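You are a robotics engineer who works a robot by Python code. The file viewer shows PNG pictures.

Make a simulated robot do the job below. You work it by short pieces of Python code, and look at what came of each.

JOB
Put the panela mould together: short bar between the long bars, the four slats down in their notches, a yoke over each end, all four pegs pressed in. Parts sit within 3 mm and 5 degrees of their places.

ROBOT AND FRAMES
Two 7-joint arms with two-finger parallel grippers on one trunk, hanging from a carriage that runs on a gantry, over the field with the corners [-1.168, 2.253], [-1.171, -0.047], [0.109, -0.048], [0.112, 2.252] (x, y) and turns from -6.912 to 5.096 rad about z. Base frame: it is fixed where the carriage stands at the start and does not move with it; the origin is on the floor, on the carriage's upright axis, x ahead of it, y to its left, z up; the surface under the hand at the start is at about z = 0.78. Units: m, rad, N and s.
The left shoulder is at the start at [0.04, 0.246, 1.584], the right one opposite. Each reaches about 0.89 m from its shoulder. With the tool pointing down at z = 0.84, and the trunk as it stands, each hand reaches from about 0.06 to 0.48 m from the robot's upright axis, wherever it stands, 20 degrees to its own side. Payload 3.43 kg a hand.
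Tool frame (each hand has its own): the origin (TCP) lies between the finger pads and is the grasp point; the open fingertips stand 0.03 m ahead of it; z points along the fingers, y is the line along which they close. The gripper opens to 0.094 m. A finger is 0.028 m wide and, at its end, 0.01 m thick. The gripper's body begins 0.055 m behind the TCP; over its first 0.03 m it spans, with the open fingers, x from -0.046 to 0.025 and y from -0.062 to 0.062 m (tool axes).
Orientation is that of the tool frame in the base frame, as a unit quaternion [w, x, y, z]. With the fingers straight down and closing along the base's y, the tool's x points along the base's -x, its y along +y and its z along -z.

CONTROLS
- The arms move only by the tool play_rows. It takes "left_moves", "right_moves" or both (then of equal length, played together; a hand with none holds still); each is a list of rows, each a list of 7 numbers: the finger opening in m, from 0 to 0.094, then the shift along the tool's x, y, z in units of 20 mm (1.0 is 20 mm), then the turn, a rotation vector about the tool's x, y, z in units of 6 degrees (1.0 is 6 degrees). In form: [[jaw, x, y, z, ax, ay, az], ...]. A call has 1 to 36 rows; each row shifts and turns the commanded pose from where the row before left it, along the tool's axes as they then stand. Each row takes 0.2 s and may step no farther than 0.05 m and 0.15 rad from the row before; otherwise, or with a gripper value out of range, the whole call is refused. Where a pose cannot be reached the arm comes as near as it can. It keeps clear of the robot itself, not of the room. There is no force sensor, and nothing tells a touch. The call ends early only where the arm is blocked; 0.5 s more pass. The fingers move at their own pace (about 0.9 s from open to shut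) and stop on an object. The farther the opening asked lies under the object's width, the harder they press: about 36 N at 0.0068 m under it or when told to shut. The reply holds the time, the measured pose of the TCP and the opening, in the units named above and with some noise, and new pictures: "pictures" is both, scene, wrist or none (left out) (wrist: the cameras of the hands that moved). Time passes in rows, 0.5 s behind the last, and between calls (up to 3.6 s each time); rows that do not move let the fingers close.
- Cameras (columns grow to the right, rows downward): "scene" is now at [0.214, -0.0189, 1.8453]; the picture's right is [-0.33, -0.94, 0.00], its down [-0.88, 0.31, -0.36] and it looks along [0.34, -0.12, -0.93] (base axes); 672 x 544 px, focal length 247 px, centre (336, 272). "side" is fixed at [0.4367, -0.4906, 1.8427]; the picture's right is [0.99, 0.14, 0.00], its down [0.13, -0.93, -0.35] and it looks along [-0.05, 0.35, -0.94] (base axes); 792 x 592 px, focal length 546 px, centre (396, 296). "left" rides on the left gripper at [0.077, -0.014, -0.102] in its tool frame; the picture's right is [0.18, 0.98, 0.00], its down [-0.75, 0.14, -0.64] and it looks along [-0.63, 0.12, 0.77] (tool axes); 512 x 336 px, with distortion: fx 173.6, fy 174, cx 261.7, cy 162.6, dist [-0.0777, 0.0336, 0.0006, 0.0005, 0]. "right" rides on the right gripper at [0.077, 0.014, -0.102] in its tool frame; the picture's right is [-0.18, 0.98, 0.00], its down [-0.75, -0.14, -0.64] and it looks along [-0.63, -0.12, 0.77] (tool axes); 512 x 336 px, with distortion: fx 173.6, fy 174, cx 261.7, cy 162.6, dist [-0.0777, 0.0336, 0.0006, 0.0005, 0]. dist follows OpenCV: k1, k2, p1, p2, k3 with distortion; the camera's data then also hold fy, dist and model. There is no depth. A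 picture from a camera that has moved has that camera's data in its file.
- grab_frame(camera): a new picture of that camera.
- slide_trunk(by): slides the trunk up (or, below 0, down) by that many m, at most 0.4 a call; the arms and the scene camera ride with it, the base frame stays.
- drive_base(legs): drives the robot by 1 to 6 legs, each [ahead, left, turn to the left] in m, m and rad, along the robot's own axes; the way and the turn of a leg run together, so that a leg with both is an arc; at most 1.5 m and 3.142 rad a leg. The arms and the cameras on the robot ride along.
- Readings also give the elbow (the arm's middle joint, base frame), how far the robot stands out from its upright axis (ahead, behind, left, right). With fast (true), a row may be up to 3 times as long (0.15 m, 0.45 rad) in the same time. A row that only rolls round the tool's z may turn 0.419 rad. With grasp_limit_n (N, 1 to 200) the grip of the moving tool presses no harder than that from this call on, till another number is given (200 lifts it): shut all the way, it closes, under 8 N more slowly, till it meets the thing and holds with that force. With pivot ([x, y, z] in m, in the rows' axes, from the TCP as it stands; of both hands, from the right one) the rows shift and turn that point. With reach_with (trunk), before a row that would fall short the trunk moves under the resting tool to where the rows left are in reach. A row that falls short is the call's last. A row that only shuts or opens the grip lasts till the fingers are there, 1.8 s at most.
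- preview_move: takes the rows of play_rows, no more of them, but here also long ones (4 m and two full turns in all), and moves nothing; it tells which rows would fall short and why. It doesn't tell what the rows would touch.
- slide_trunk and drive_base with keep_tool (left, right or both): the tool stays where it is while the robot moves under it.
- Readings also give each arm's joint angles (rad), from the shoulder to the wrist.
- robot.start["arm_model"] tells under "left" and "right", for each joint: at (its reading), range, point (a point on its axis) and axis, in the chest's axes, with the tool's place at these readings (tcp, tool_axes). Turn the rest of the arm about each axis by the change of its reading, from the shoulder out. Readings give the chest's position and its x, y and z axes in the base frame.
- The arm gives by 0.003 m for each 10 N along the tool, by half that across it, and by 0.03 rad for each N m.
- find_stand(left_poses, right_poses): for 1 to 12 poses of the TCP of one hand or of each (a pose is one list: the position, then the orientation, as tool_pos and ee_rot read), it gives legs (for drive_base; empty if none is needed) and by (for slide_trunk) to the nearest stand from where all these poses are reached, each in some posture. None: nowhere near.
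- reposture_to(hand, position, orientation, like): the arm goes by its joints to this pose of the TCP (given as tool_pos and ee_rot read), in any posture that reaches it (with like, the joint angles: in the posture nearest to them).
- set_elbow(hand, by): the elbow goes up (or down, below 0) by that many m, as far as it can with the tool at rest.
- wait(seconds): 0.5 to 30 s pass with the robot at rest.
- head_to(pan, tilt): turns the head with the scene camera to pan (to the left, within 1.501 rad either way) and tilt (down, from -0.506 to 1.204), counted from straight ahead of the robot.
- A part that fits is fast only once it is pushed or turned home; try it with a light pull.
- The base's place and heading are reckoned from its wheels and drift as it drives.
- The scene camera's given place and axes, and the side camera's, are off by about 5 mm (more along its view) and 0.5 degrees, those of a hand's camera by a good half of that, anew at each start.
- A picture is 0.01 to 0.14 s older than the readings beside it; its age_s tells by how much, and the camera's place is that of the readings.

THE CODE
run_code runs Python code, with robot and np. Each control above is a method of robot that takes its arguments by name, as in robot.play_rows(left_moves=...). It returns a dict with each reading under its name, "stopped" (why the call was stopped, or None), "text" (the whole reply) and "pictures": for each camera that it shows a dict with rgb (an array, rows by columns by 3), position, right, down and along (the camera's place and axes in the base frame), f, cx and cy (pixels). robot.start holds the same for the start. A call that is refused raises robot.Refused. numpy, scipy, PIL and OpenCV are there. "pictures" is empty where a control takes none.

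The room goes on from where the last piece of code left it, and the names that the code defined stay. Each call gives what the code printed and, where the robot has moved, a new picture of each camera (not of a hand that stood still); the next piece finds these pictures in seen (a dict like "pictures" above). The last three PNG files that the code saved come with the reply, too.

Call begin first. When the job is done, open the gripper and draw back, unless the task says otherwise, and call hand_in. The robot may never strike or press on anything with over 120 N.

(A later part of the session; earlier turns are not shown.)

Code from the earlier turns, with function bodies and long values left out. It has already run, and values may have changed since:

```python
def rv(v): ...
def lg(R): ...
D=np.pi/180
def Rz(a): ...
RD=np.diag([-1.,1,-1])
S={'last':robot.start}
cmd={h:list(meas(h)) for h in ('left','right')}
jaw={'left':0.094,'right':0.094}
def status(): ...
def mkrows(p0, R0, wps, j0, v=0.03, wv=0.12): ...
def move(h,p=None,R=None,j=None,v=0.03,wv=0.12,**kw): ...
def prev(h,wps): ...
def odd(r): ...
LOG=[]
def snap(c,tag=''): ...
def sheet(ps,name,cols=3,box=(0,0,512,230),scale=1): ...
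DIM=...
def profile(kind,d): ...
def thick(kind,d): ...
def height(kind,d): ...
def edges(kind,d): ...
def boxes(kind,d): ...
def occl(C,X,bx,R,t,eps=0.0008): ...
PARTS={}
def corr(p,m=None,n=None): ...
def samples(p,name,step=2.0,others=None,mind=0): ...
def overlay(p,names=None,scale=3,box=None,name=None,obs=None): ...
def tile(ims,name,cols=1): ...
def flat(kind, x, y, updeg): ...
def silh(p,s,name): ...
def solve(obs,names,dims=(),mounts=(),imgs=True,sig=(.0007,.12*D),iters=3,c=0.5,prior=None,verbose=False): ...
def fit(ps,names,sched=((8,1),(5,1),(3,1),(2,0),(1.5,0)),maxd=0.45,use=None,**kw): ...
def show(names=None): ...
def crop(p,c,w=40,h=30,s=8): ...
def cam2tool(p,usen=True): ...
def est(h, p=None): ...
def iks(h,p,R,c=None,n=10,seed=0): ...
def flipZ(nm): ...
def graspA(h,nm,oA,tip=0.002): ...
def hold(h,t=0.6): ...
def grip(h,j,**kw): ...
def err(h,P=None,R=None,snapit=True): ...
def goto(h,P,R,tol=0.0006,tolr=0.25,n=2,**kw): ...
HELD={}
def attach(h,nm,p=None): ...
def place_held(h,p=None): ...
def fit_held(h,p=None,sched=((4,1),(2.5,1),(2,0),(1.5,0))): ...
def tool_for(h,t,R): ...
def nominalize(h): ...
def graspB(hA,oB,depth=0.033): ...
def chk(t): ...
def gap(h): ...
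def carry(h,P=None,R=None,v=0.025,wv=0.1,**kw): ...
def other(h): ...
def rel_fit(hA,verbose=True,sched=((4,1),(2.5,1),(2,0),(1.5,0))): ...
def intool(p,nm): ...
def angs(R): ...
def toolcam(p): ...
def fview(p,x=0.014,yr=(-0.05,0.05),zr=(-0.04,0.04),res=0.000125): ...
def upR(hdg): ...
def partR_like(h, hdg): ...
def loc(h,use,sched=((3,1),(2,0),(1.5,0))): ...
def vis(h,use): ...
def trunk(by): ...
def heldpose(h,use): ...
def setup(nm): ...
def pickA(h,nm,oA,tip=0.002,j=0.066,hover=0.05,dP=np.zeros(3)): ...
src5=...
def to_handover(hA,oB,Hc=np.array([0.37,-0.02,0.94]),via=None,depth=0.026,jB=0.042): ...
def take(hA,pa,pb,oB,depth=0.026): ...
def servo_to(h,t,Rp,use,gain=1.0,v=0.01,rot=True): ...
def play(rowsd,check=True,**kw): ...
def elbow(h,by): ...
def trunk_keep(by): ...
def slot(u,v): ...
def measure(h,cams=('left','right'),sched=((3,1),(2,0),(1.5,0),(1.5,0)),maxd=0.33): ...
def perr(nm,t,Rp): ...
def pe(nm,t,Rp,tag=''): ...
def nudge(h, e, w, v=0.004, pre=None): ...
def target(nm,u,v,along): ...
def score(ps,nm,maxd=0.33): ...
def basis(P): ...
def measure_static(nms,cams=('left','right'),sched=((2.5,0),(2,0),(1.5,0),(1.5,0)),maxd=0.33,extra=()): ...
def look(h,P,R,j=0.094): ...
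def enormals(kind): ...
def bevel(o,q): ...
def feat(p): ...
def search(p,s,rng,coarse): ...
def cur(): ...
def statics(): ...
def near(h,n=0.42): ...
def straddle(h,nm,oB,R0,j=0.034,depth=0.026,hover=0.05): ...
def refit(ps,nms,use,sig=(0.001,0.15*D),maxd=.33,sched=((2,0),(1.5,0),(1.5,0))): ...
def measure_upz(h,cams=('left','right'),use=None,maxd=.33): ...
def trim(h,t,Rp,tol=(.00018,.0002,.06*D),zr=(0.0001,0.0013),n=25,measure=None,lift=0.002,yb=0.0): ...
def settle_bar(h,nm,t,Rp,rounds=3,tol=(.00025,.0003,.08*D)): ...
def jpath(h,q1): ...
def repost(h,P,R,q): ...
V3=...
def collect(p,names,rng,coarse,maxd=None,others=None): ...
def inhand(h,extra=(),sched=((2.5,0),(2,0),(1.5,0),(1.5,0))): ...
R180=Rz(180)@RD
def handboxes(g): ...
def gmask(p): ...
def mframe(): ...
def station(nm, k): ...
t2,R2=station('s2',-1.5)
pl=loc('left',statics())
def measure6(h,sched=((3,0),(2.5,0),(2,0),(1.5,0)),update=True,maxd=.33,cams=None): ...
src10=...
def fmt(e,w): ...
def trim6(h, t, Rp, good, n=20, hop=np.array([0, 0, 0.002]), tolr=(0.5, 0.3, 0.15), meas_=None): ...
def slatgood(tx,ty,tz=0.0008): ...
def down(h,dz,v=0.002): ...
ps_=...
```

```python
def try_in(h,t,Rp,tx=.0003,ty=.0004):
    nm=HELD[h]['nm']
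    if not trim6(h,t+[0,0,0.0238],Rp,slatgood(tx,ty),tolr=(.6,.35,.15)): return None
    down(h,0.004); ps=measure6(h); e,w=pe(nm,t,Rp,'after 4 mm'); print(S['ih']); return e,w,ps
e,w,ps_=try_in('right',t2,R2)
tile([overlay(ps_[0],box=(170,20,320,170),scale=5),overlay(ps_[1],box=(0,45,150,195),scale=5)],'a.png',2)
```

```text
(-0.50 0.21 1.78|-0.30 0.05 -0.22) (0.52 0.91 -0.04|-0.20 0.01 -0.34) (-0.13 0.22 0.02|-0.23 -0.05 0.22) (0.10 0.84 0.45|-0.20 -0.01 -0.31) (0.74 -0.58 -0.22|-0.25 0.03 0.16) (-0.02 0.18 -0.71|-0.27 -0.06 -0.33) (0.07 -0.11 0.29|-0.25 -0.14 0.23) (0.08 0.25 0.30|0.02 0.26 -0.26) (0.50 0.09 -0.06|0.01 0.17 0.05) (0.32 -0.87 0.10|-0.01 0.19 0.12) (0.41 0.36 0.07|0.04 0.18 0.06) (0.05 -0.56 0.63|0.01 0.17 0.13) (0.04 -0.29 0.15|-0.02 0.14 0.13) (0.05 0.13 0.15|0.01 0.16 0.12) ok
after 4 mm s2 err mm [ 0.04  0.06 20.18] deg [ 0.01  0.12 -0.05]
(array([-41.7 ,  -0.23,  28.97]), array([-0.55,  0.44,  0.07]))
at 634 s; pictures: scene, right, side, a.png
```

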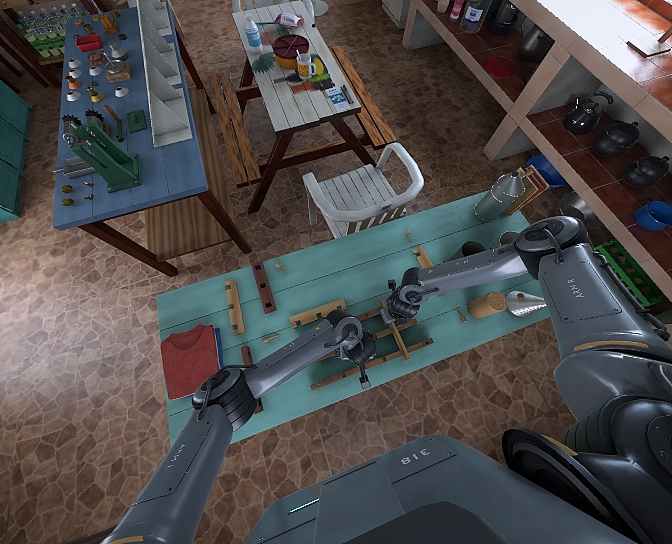

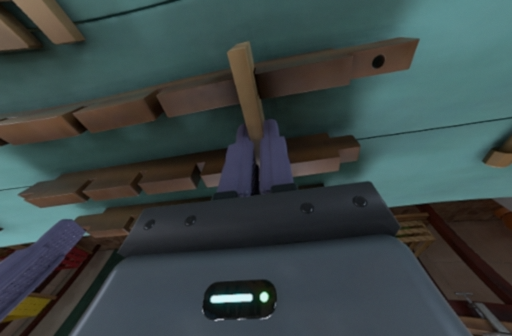

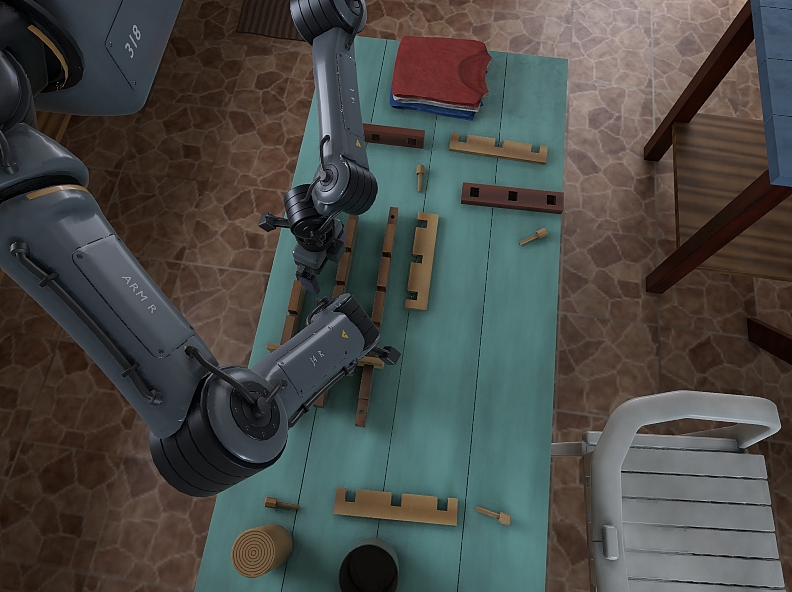

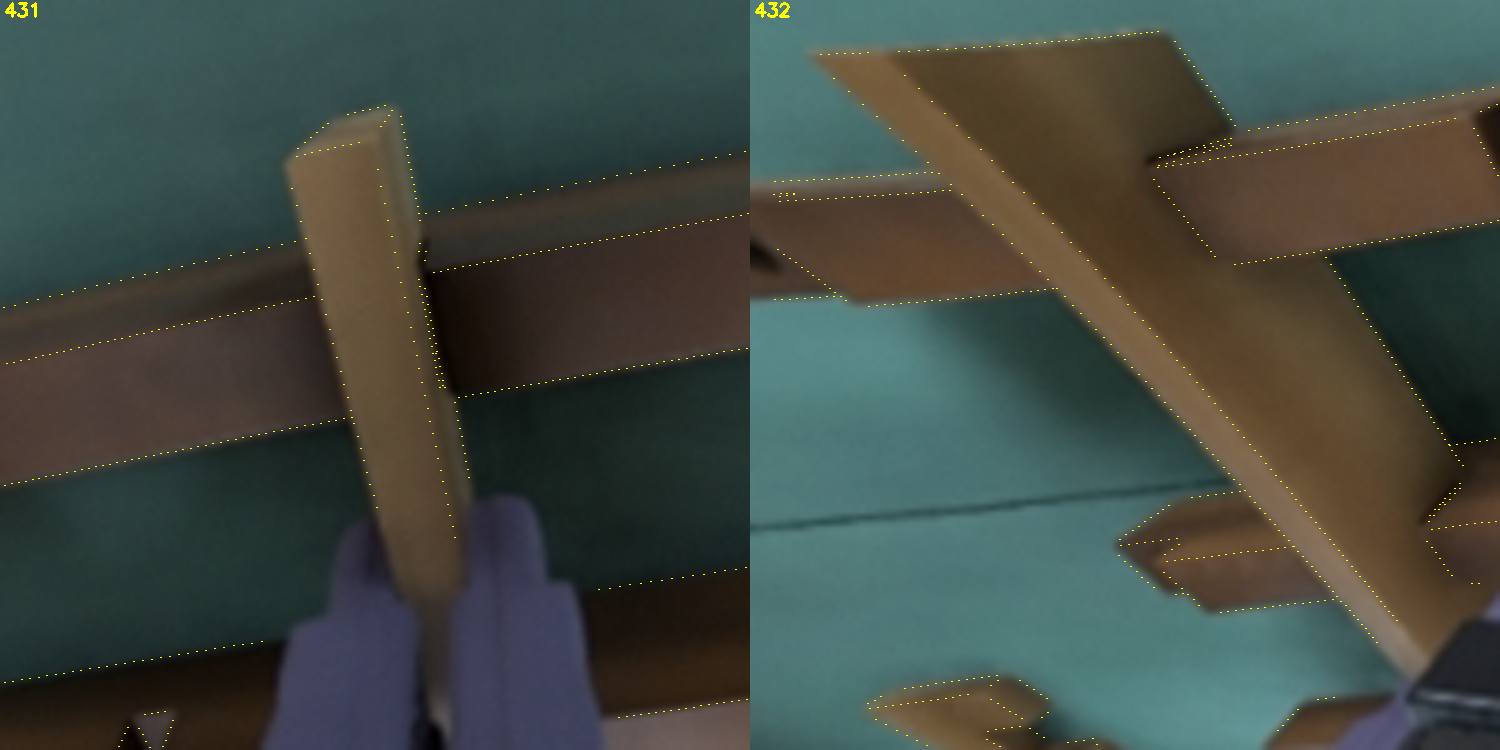

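```python
def finish_in(h,t,Rp):
    nm=HELD[h]['nm']; c0,A=mframe(); e,w=perr(nm,t,Rp)
    for i in range(8):
        dz=min(0.005,e[2]+0.0012); z0=e[2]
        move(h,cmd[h][0]-[0,0,dz]-A@(e*[.4,.4,0]),v=0.0025); hold(h,.4); ps=measure6(h); e,w=perr(nm,t,Rp); print(fmt(e,w),end=' ')
        if e[2]<0.0006 or dz<0.0045: break
        if z0-e[2]<dz-0.002: print('stuck'); return False
    print(S['ih']); return e[2]<0.0012
def release_up(h,j=0.024,up=0.055):
    nm=HELD[h]['nm']; grip(h,j); del HELD[h]; setup(nm); hold(h,.4); move(h,cmd[h][0]+[0,0,up],v=0.012); hold(h,.4)
def survey(nms,ps=None,free=()):
    ps=ps or [snap('left'),snap('right')]
    for p in ps: p['sig']=(0.001,0.15*D)
    fit(ps,[],use=statics(),sched=((3,1),(2,0)),maxd=.33); res=refit(ps,nms,statics(),sig=(.0007,.12*D)); return ps
def report():
    c,A=mframe(); o=[]
    for nm,P in PARTS.items():
        if nm in MOULD: 
            u,v,al=MOULD[nm]; t,R=target(nm,u*DIM['sP'],v,al); e,w=perr(nm,t,R); o.append('%s %s'%(nm,fmt(e,w)))
    print('mould',np.round(c*1e3,1),round(lg(A)[2]/D,2),'\n  '+'\n  '.join(o))
MOULD={'L1':(-1,0,1),'S':(0,0,1),'L2':(1,0,1),'s2':(0,-1.5*DIM['bP'],0)}
if finish_in('right',t2,R2):
    release_up('right'); ps_=survey(list(MOULD)); report()
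tile([overlay(p) for p in ps_],'a.png')
```

```text
(-0.03 0.06 15.15|0.06 0.08 0.00) (-0.08 0.29 10.33|0.07 -0.03 0.02) (0.26 0.25 4.36|-0.09 0.34 -0.16) (0.17 0.15 0.45|0.02 0.19 -0.10) (array([-41.68,  -0.47,  29.36]), array([-0.51,  0.1 ,  0.16]))
mould [ 265.  -145.8  802.5] 0.12 
  L1 (0.10 0.30 0.00|0.00 0.00 -0.02)
  L2 (-0.10 -0.38 0.00|0.00 0.00 0.02)
  S (-0.00 0.07 0.00|0.00 0.00 0.00)
  s2 (0.19 0.23 -0.06|0.00 0.00 0.05)
at 642 s; pictures: scene, right, side, a.png
```

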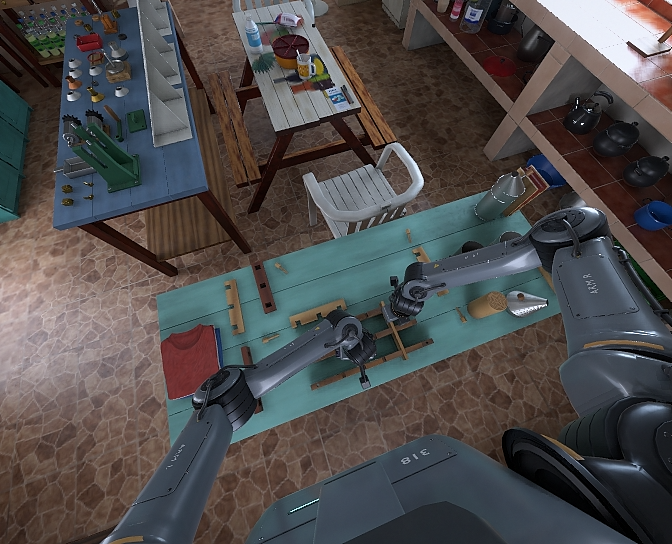

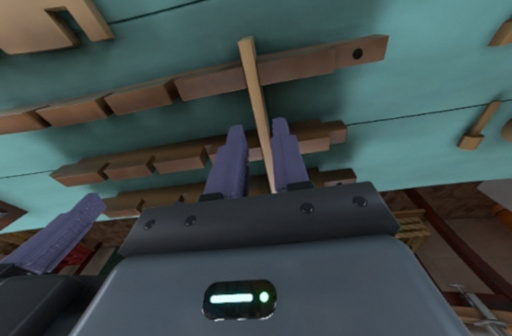

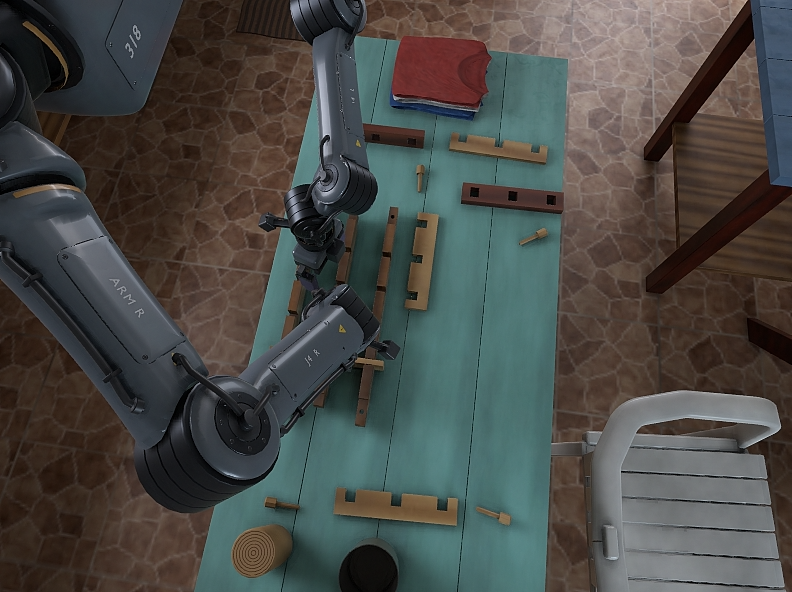

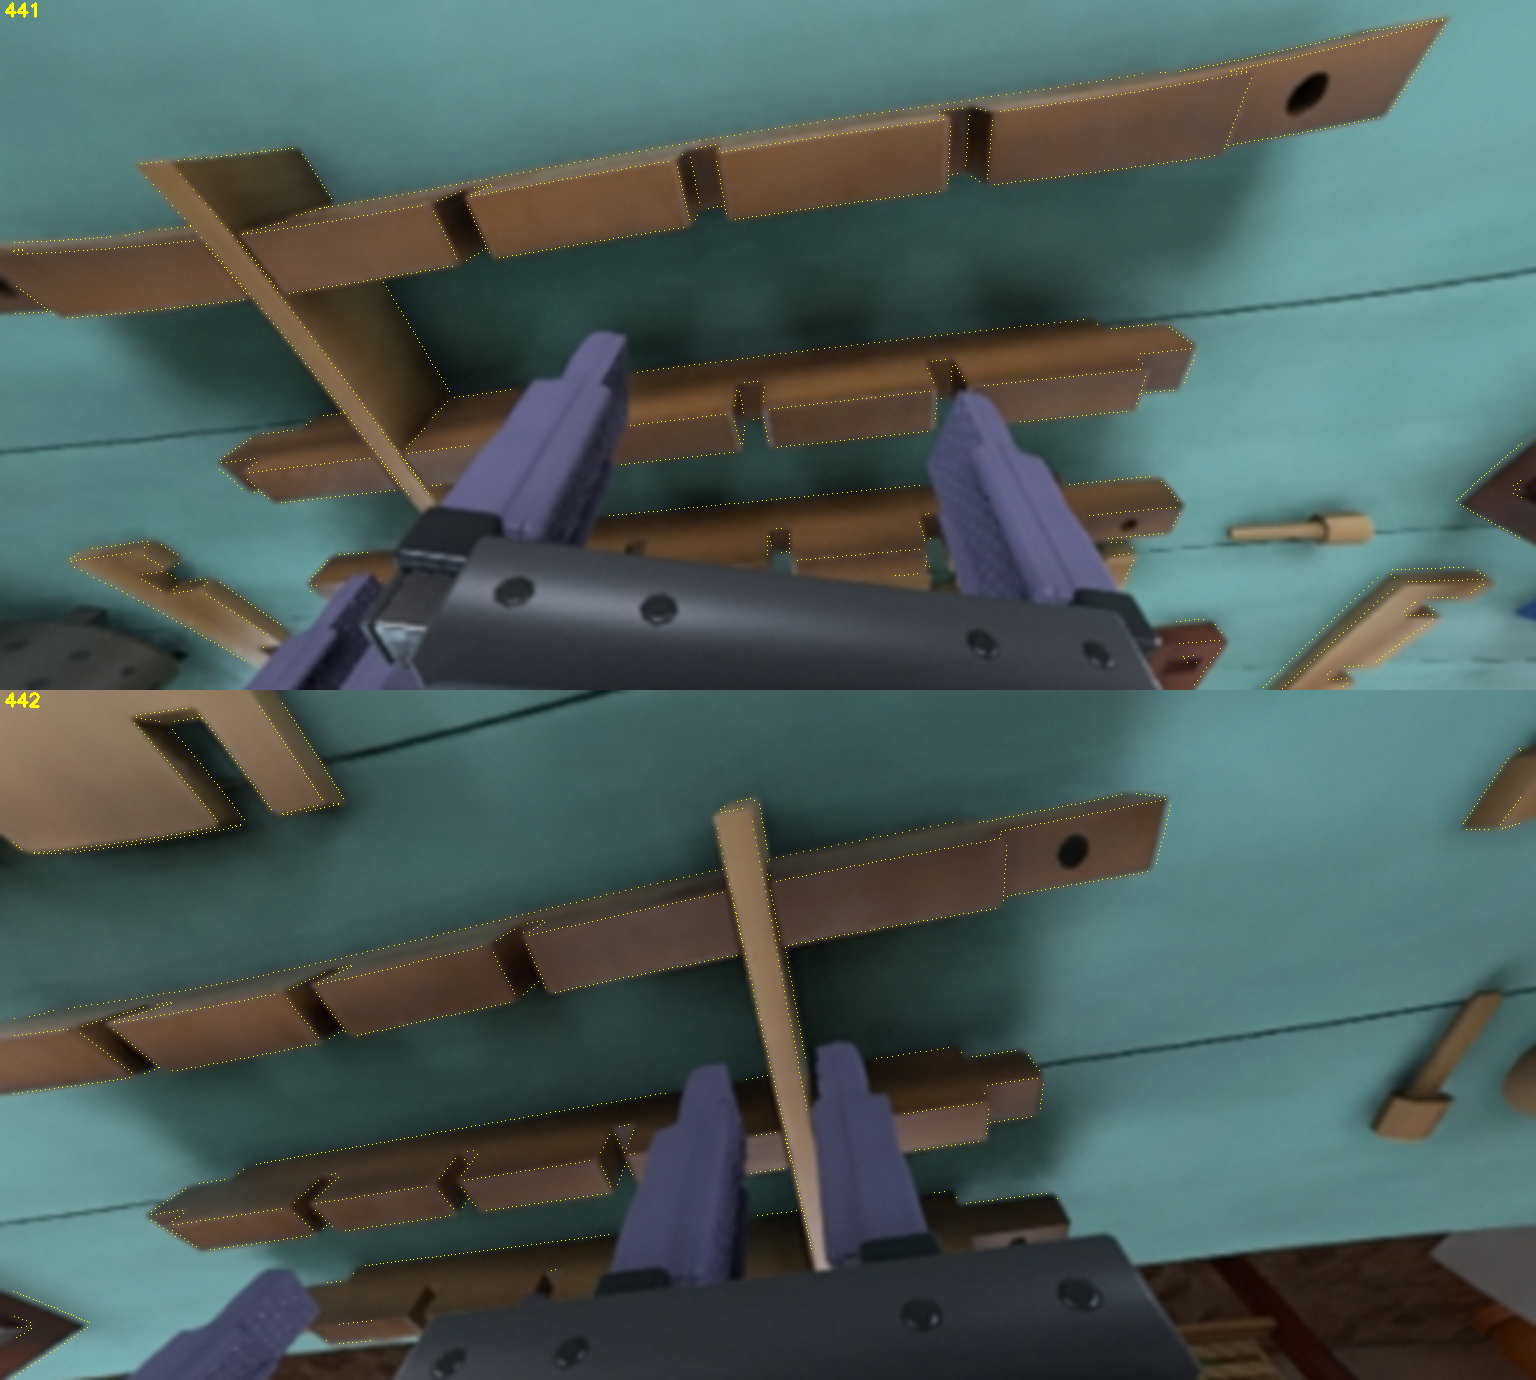

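```python
for p in V3: p['parts']=[k for k in cur() if k!='s2']
VM=list(ps_)
for p in VM: p['parts']=cur()
refit(V3+VM,list(MOULD),statics(),sig=(.0007,.12*D),sched=((1.5,0),(1.5,0))); report()
FL={'on':False}; _graspA=graspA
def graspA(h,nm,oA,tip=0.002):
    if not FL['on']: return _graspA(h,nm,oA,tip)
    p,R=_graspA(h,nm,-oA,tip); return p,R@Rz(180)
src5b=src5.replace("RA=Rx(45 if hA=='right' else -45)@RD;","RA=Rx(45 if hA=='right' else -45)@Rz(180*FL['on'])@RD;"); exec(src5b)
move('right',[0.38,-0.28,0.96],R180,j=0.036)
move('left',[0.33,-0.03,0.91],Rz(-60)@RD,j=0.066)
FL['on']=True; print(graspA('left','s1',-0.0415))
p,old=pickA('left','s1',-0.0415,tip=0.0008,hover=0.055); status()
overlay(p,name='a.png');
```

```text
mould [ 265.  -145.8  802.5] 0.19 
  L1 (0.21 0.08 0.00|0.00 0.00 0.02)
  L2 (0.01 -0.14 0.00|0.00 0.00 -0.03)
  S (-0.22 0.06 0.00|0.00 0.00 0.01)
  s2 (0.36 0.29 -0.06|0.00 0.00 -0.01)
(array([ 0.4213, -0.0592,  0.8121]), array([[-0.0031,  1.    ,  0.    ],
       [ 1.    ,  0.0031,  0.    ],
       [ 0.    ,  0.    , -1.    ]]))
s1 flat t [421.3 -18.4 784.8] X hdg 89.98 Xz 0.00 Yz 90.00 Zz 0.00
n [-0.9 -0.7  0.2] [ 0.13 -0.03 -0.19]
at +5mm: err [1.8 0.9 0.6] [-0.12  0.12  0.51]
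down: err [0.6 0.8 0.6] [-0.27 -0.19  0.03]
gap 0.0438
in tool [40.9 -0.2 26.5] [ 0.16  0.26 -0.2 ]
held s1 (229, np.float64(0.09400862093845183)) t [41.  -0.3 26.2] change [ 0.1 -0.1 -0.3] rot change [-0.22  0.11  0.02]
left p [ 0.4204 -0.0572  0.821 ] dp mm [0.4 3.3 0.6] dR deg [-0.5   0.02  0.59] gap 0.0438 q [ 0.6   -0.169 -1.042  0.604 -0.75  -0.911  0.063]
right p [ 0.3835 -0.2792  0.9604] dp mm [3.5 0.8 0.4] dR deg [-0.    0.34 -0.23] gap 0.036 q [ 1.353  0.831 -2.114  1.787 -0.906 -0.281 -0.667]
chest [0.0007, -0.0003, 1.4714] base [-0.0006, 0.0014, -0.002] t 655.0 stopped None
at 655 s; pictures: scene, right, left, side, a.png
```

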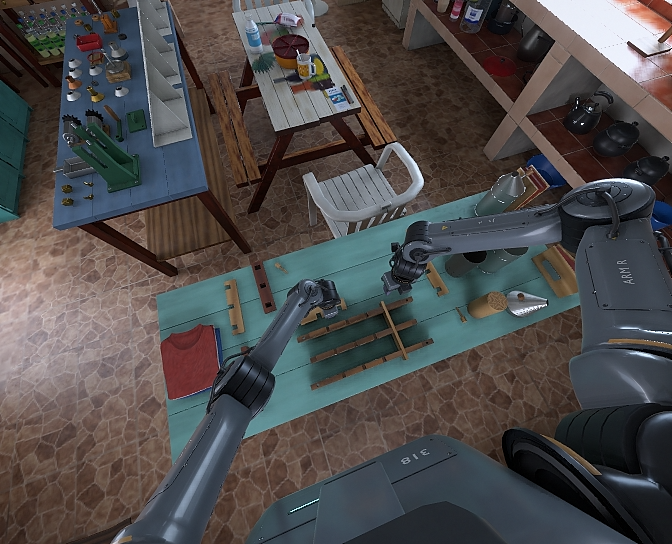

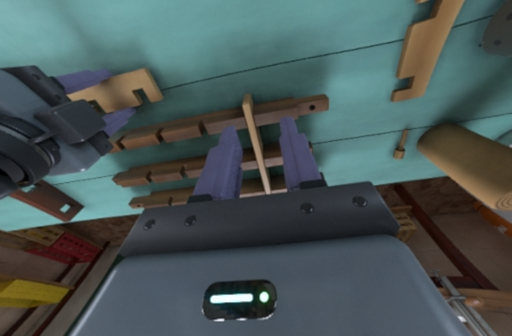

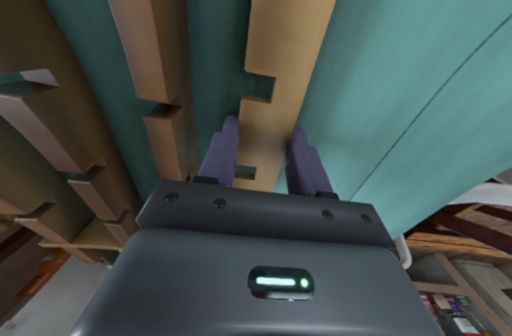

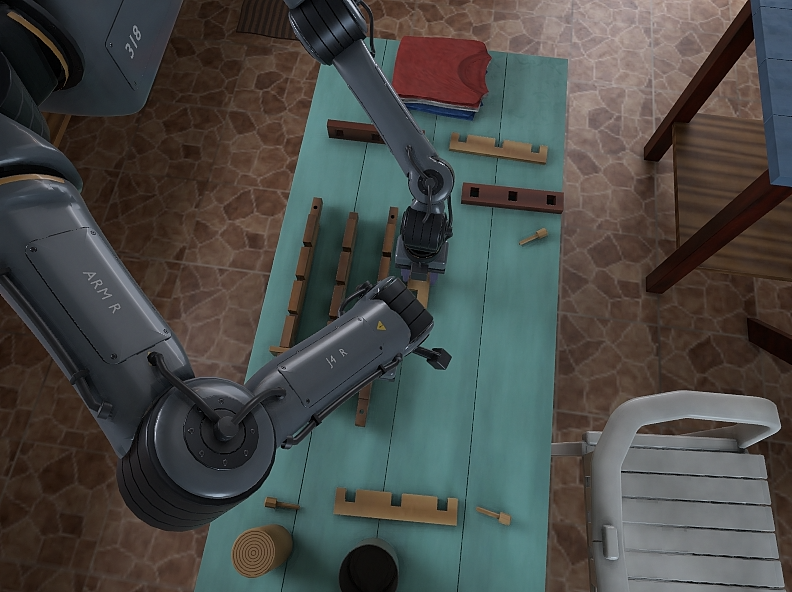

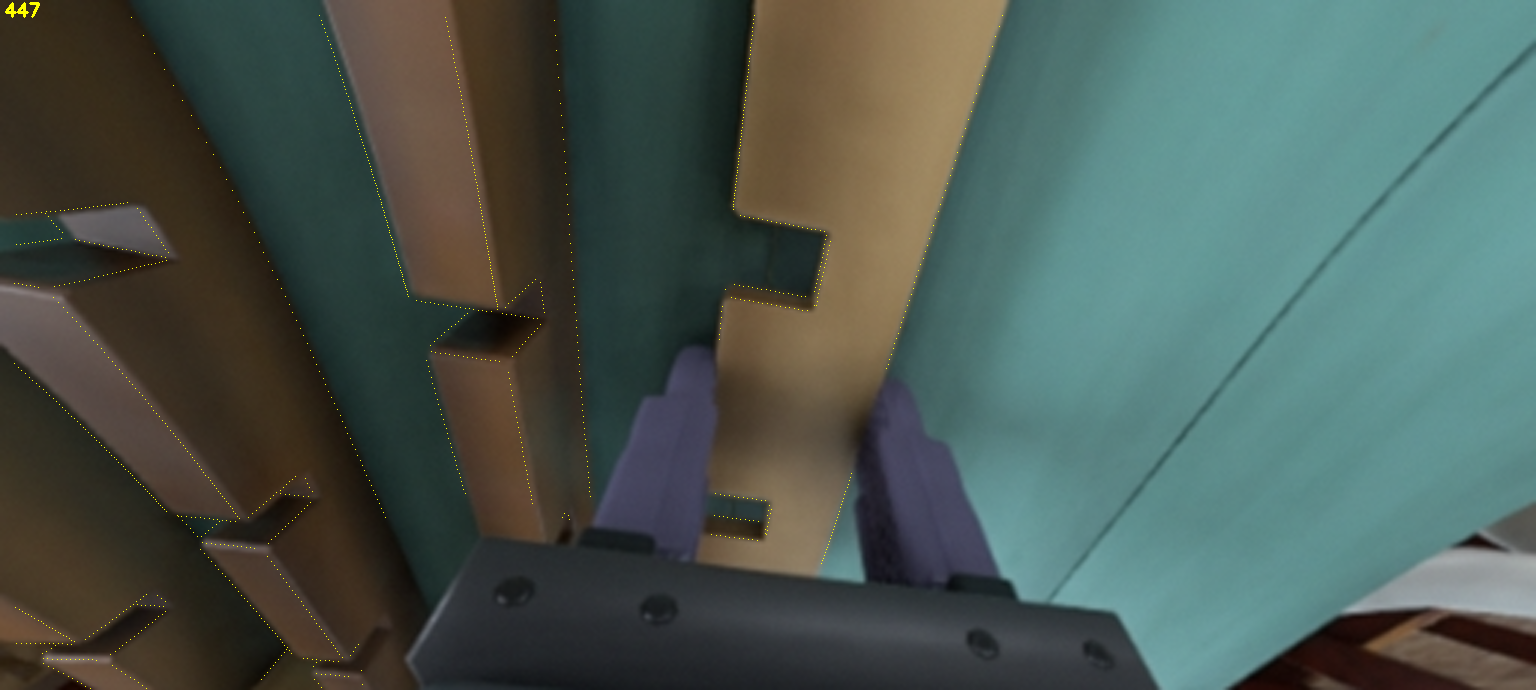

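```python
carry('left',cmd['left'][0]+[0,0.0,0.03],v=0.01); carry('left',cmd['left'][0]+[-0.01,0.03,0.06],v=0.015)
carry('left',[0.36,0.12,0.92],Rz(-150)@RD); elbow('left',0.04)
HS=np.array([0.37,0.13,0.93])
pa,pb=to_handover('left',0.0415,Hc=HS,jB=0.036)
tile([overlay(pb,['s1']),overlay(pa,['s1'])],'a.png')
t,Rr=intool(pb,'s1'); assert np.abs(angs(Rr)).max()<2.5 and abs(t[1])<0.004
pa,pb=take('left',pa,pb,0.0415); status()
```

```text
left elbow [0.285, 0.3876, 1.2817] [ 0.92   0.515 -1.635  1.634 -1.176 -0.581 -0.021] []
two-view (355, np.float64(0.1170588242219799)) n [-0.  -0.2 -0.1] [0.  0.2 0.1]
left [40.8 -0.3 26.4] [-0.17  0.33 -0.17]
right [-44.1  -0.9  86.2] [-0.21 -0.18 -0.46]
B before [-42.2   0.2  28.2] [-0.06  0.01  0.3 ]
gaps A,B 0.0438 0.0095
B closed [-41.8  -0.1  27. ] [-0.18 -0.51 -0.09]
left p [0.3284 0.192  0.9917] dp mm [-0.6  1.2  0.5] dR deg [-0.43 -0.02  0.26] gap 0.0699 q [ 0.836  1.145 -1.644  1.888 -0.496  0.194 -1.045]
right p [0.4121 0.1122 0.9487] dp mm [ 3.3 -0.9 -1.7] dR deg [-0.29  0.1  -0.23] gap 0.0092 q [ 1.009  0.253 -1.848  1.347 -0.374  0.021 -0.681]
chest [0.0005, 0.0002, 1.4697] base [-0.0006, 0.0014, -0.002] t 674.2 stopped None
at 674 s; pictures: scene, right, left, side, a.png
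```

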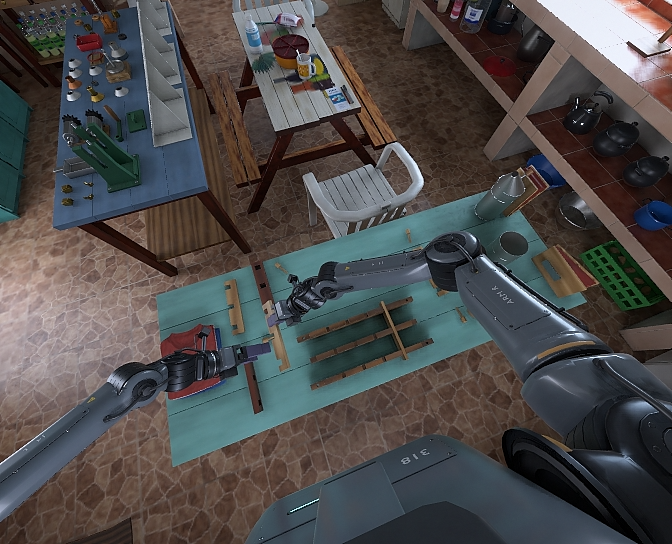

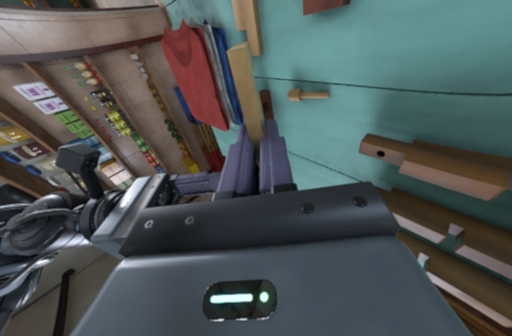

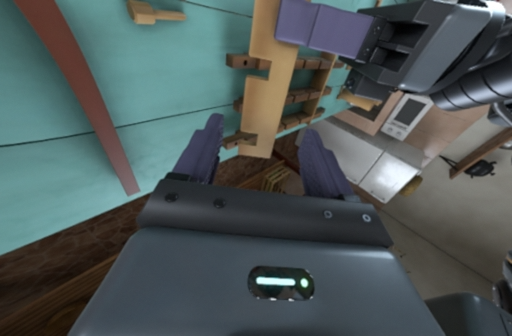

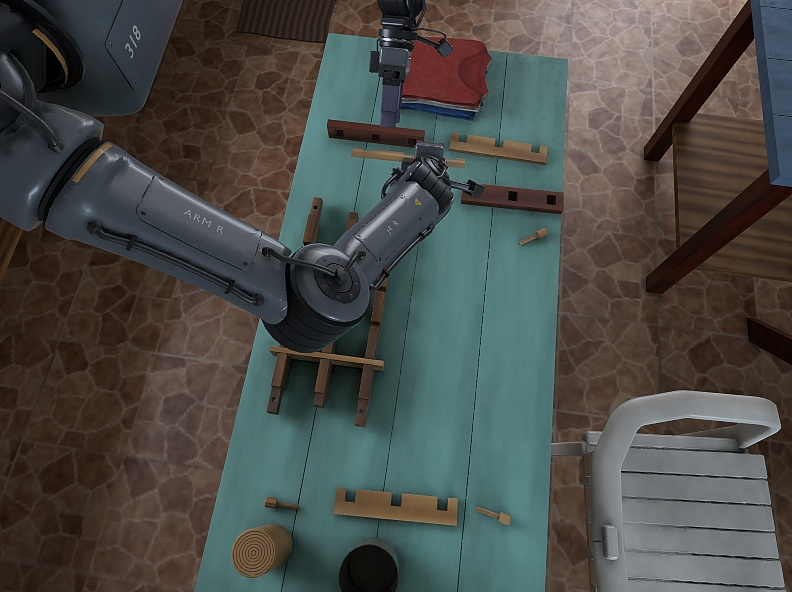

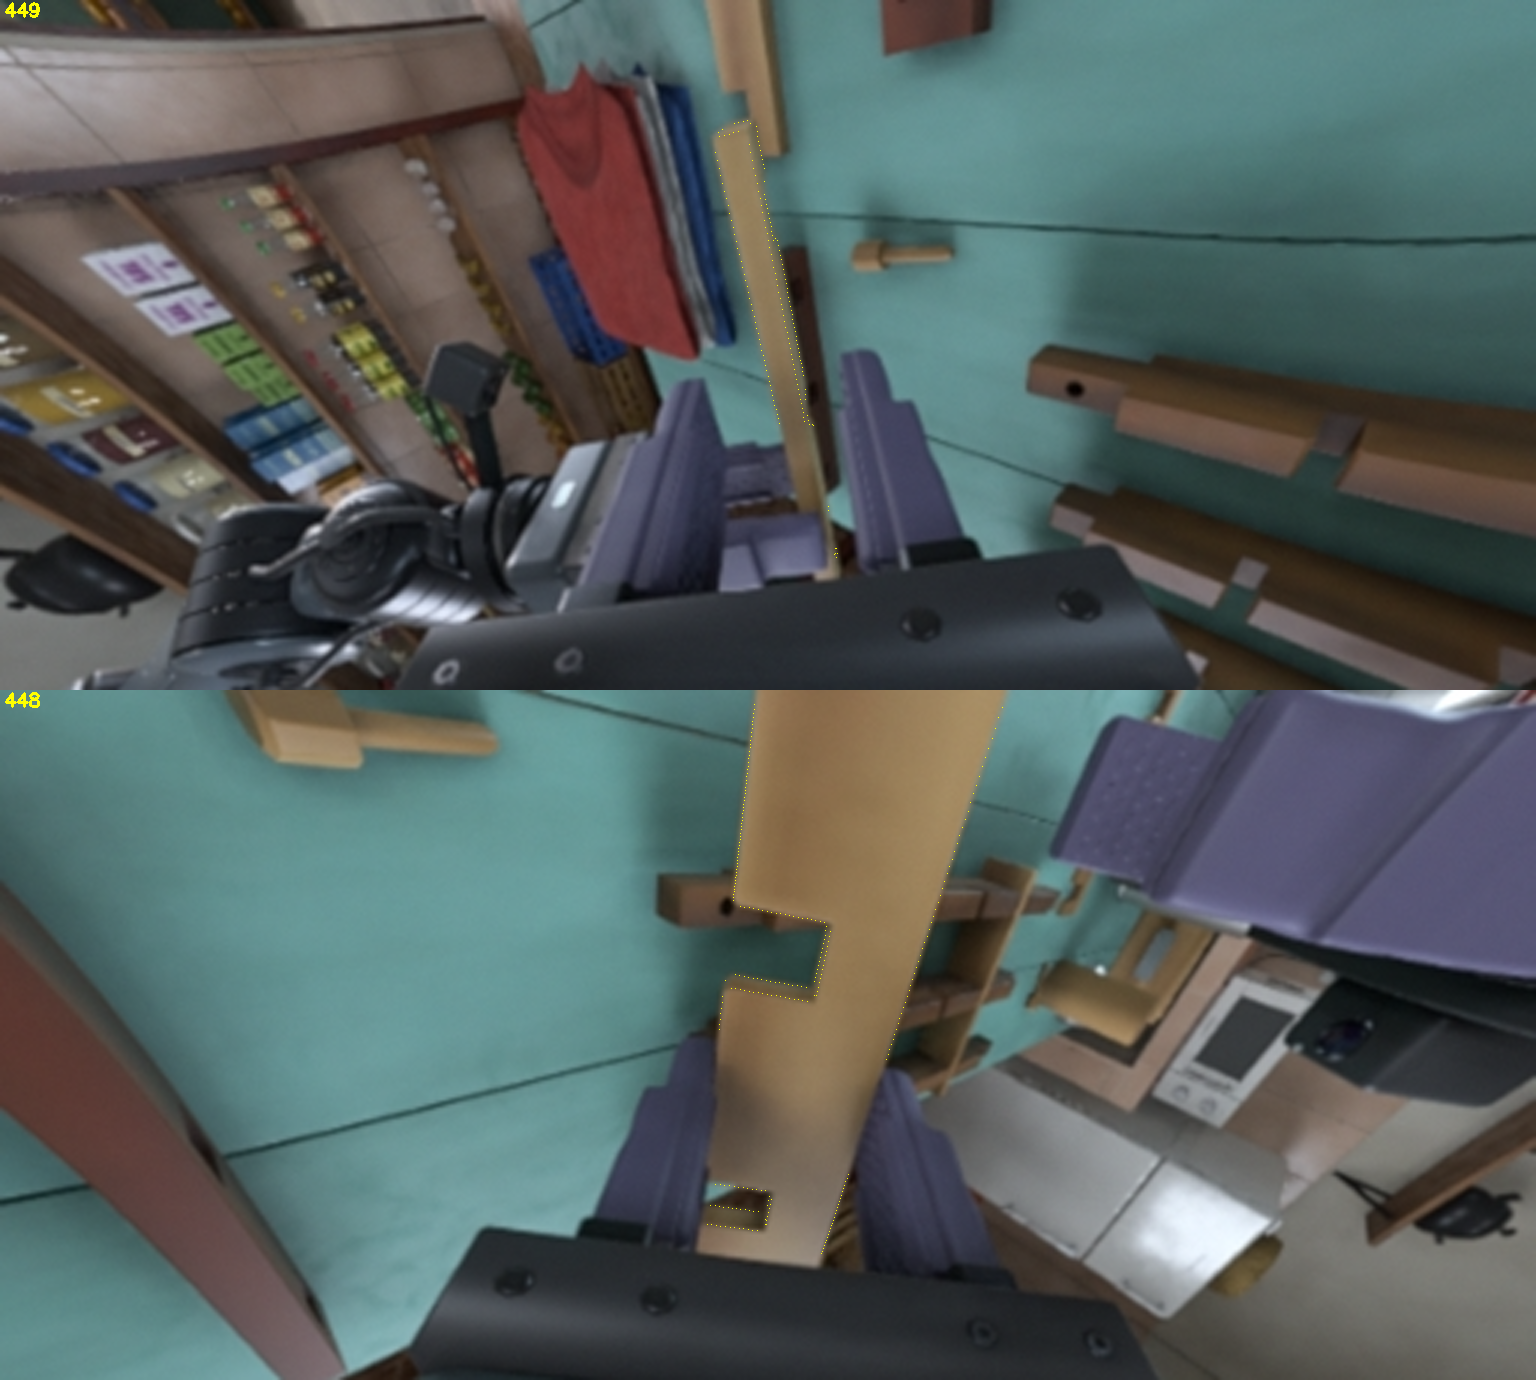

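```python
def approach_slat(h,nm,k):
    o=other(h); place_held(h); t,R=station(nm,k); sg=1 if o=='left' else -1
    carry(h,[t[0]+0.042,t[1],0.905],R180 if h=='right' else Rz(-180)@RD); hold(h,.4)
    yo=t[1]+sg*0.168
    move(o,[0.28,yo+sg*0.03,0.93],Rz(-sg*80)@RD,j=0.094)
    for yw in (18,26,35,45):
        if 'every' in prev(o,[([0.235,yo,0.885],Rz(-sg*(yw-3))@RD)]): break
    move(o,[0.235,yo,0.885],Rz(-sg*yw)@RD)
    p=heldpose(h,statics()); t,R=station(nm,k)
    servo_to(h,t+[0,0,0.053],R,statics())
    for i in range(2): ps=measure6(h,sched=((5,0),(4,0),(3,0),(2,0),(1.5,0)))
    pe(nm,t,R); print(S['res'],S['ih']); return t,R,ps
move('left',[0.33,0.22,0.98],Rz(-120)@RD,j=0.094)
carry('right',[0.40,-0.02,0.93],R180)
t1,R1,ps_=approach_slat('right','s1',-0.5)
tile([overlay(p) for p in ps_],'a.png')
```

```text
s1 err mm [ 0.14  0.28 53.57] deg [ 0.   -0.28  0.23]
(2614, np.float64(0.2377469515710502)) (array([-41.74,   0.14,  26.54]), array([-0.23, -0.18, -0.19]))
at 688 s; pictures: scene, right, left, side, a.png
```

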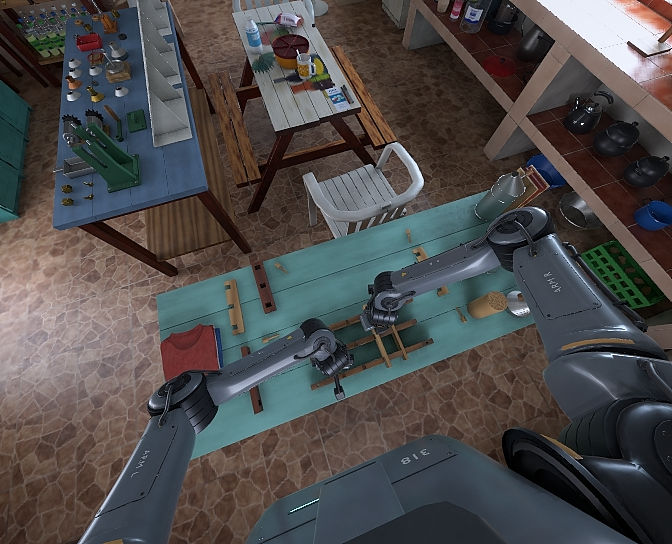

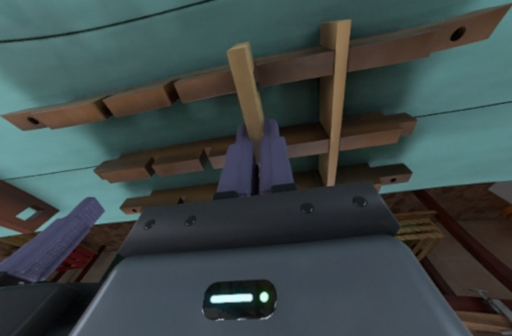

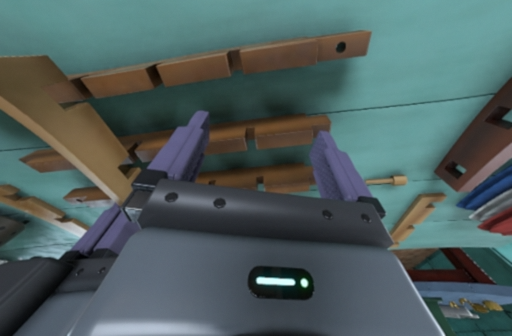

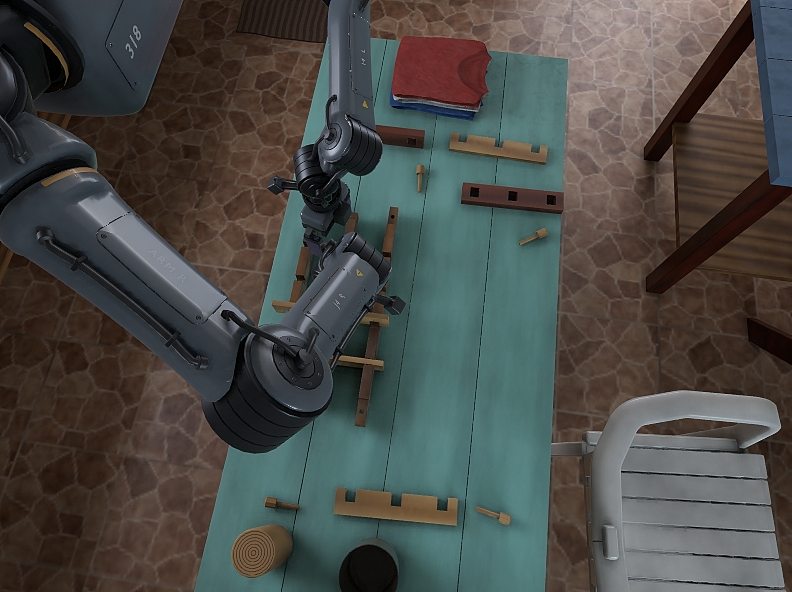

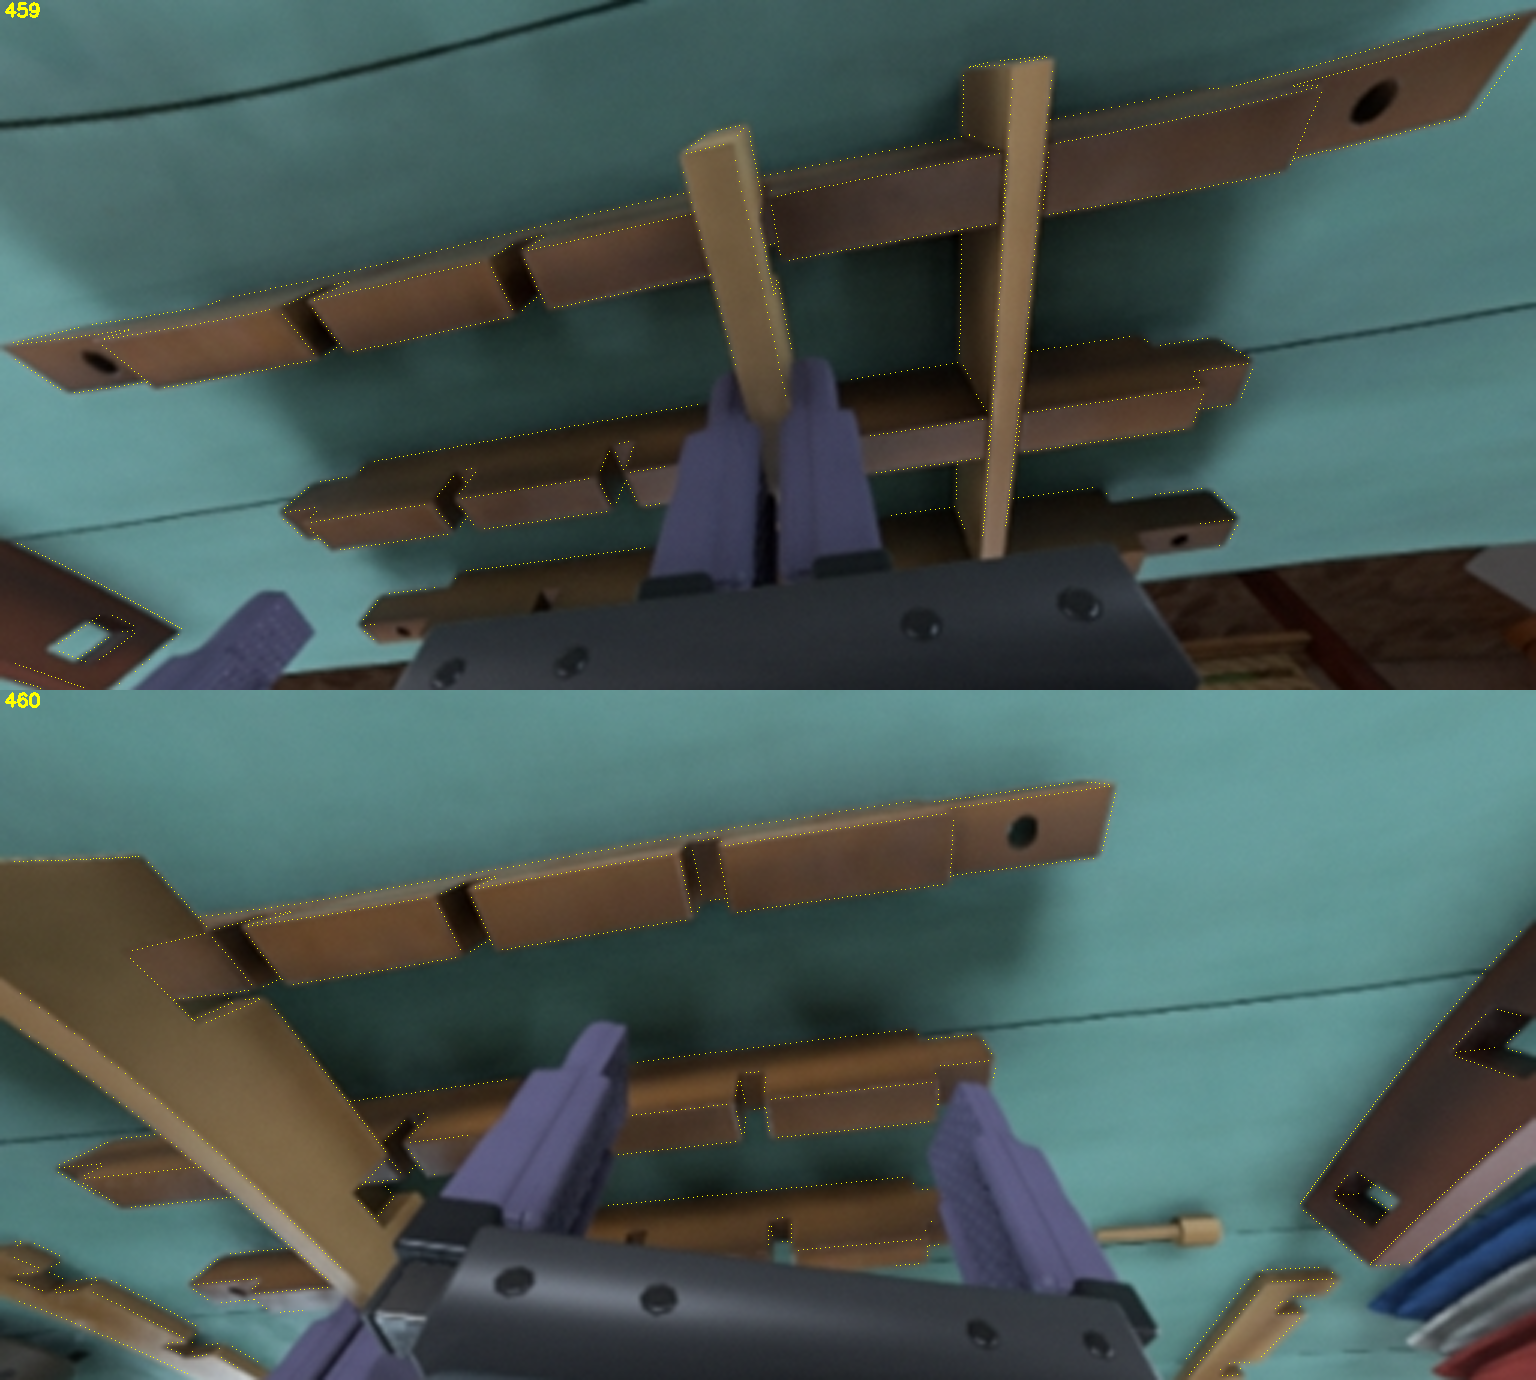

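```python
def insert_slat(h,t,R,k):
    nm=HELD[h]['nm']
    if not trim6(h,t+[0,0,0.0475],R,slatgood(.0005,.0006),tolr=(.6,.35,.2)): return False
    down(h,0.008); measure6(h); e,w=pe(nm,t,R)
    if e[2]>0.0425: print('caught at the top'); return False
    c0,A=mframe(); move(h,cmd[h][0]-[0,0,e[2]-0.0245]-A@(e*[.5,.5,0]),v=0.003); hold(h,.4)
    for a in range(3):
        o=try_in(h,t,R)
        if o is None: return False
        e,w,ps=o
        if e[2]<0.0212 and abs(w[1])<0.6*D: break
        print('did not pass'); move(h,cmd[h][0]+[0,0,0.004],v=0.002); hold(h,.4)
    else: return False
    if not finish_in(h,t,R): return False
    MOULD[nm]=(0,k*DIM['bP'],0); release_up(h); S['last_ps']=survey([nm]); report(); return True
print(insert_slat('right',t1,R1,-0.5))
tile([overlay(p) for p in LOG[-2:]],'a.png')
```

```text
(0.14 0.30 6.14|-0.02 -0.29 0.21)
Traceback (most recent call last):
  File "code72", line 17, in <module>
    print(insert_slat('right',t1,R1,-0.5))
          ~~~~~~~~~~~^^^^^^^^^^^^^^^^^^^^
  File "code72", line 4, in insert_slat
    if not trim6(h,t+[0,0,0.0475],R,slatgood(.0005,.0006),tolr=(.6,.35,.2)): return False
           ~~~~~^^^^^^^^^^^^^^^^^^^^^^^^^^^^^^^^^^^^^^^^^^^^^^^^^^^^^^^^^^^
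RuntimeError: far off
at 688 s; pictures: none, as the robot has not moved
```

```python
down('right',0.005,v=0.003)
print(insert_slat('right',t1,R1,-0.5))
tile([overlay(p) for p in LOG[-2:]],'a.png')
```

```text
(-0.39 1.71 0.59|0.05 -0.31 0.22) (1.42 -0.60 0.67|0.00 -0.35 -0.21) (-0.76 0.03 0.07|0.00 -0.45 -0.12) (0.07 -0.28 1.06|0.07 0.10 -0.25) (0.42 -0.62 -0.66|0.26 -0.03 -0.05) (0.24 0.05 0.75|0.09 0.03 -0.26) ok
 s1 err mm [ 0.81 -0.47 38.93] deg [ 0.23 -0.01 -0.05]
(-0.06 -0.37 1.19|0.15 0.02 -0.18) (-0.45 0.66 0.96|0.01 0.08 -0.02) (-0.18 0.23 -0.12|0.08 0.11 -0.22) (0.08 0.04 -0.06|0.08 0.19 -0.25) (0.12 -0.44 -0.30|0.14 0.14 0.28) (0.28 -0.12 0.19|0.10 0.07 -0.22) (-0.14 0.82 0.12|-0.43 0.21 0.22) (0.19 0.15 -0.16|-0.33 0.04 -0.02) ok
after 4 mm s1 err mm [ 0.55  0.26 20.49] deg [-0.31  0.12 -0.16]
(array([-41.78,  -0.37,  26.75]), array([-0.22, -0.27,  0.06]))
(0.02 0.15 14.72|-0.08 0.06 -0.08) (-0.08 -0.08 10.13|-0.10 -0.01 0.02) (-0.18 0.01 5.41|-0.04 -0.08 0.06) (-0.20 0.05 0.74|-0.17 -0.14 0.09) (-0.14 0.15 0.81|-0.13 -0.09 0.07) (array([-41.68,  -0.05,  26.71]), array([-0.03, -0.29, -0.12]))
mould [ 265.  -145.8  802.5] 0.19 
  L1 (0.21 0.08 0.00|0.00 0.00 0.02)
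  L2 (0.01 -0.14 0.00|0.00 0.00 -0.03)
  S (-0.22 0.06 0.00|0.00 0.00 0.01)
  s1 (-0.00 -0.09 -0.06|0.00 0.00 0.04)
  s2 (0.36 0.29 -0.06|0.00 0.00 -0.01)
True
at 720 s; pictures: scene, right, side, a.png
```

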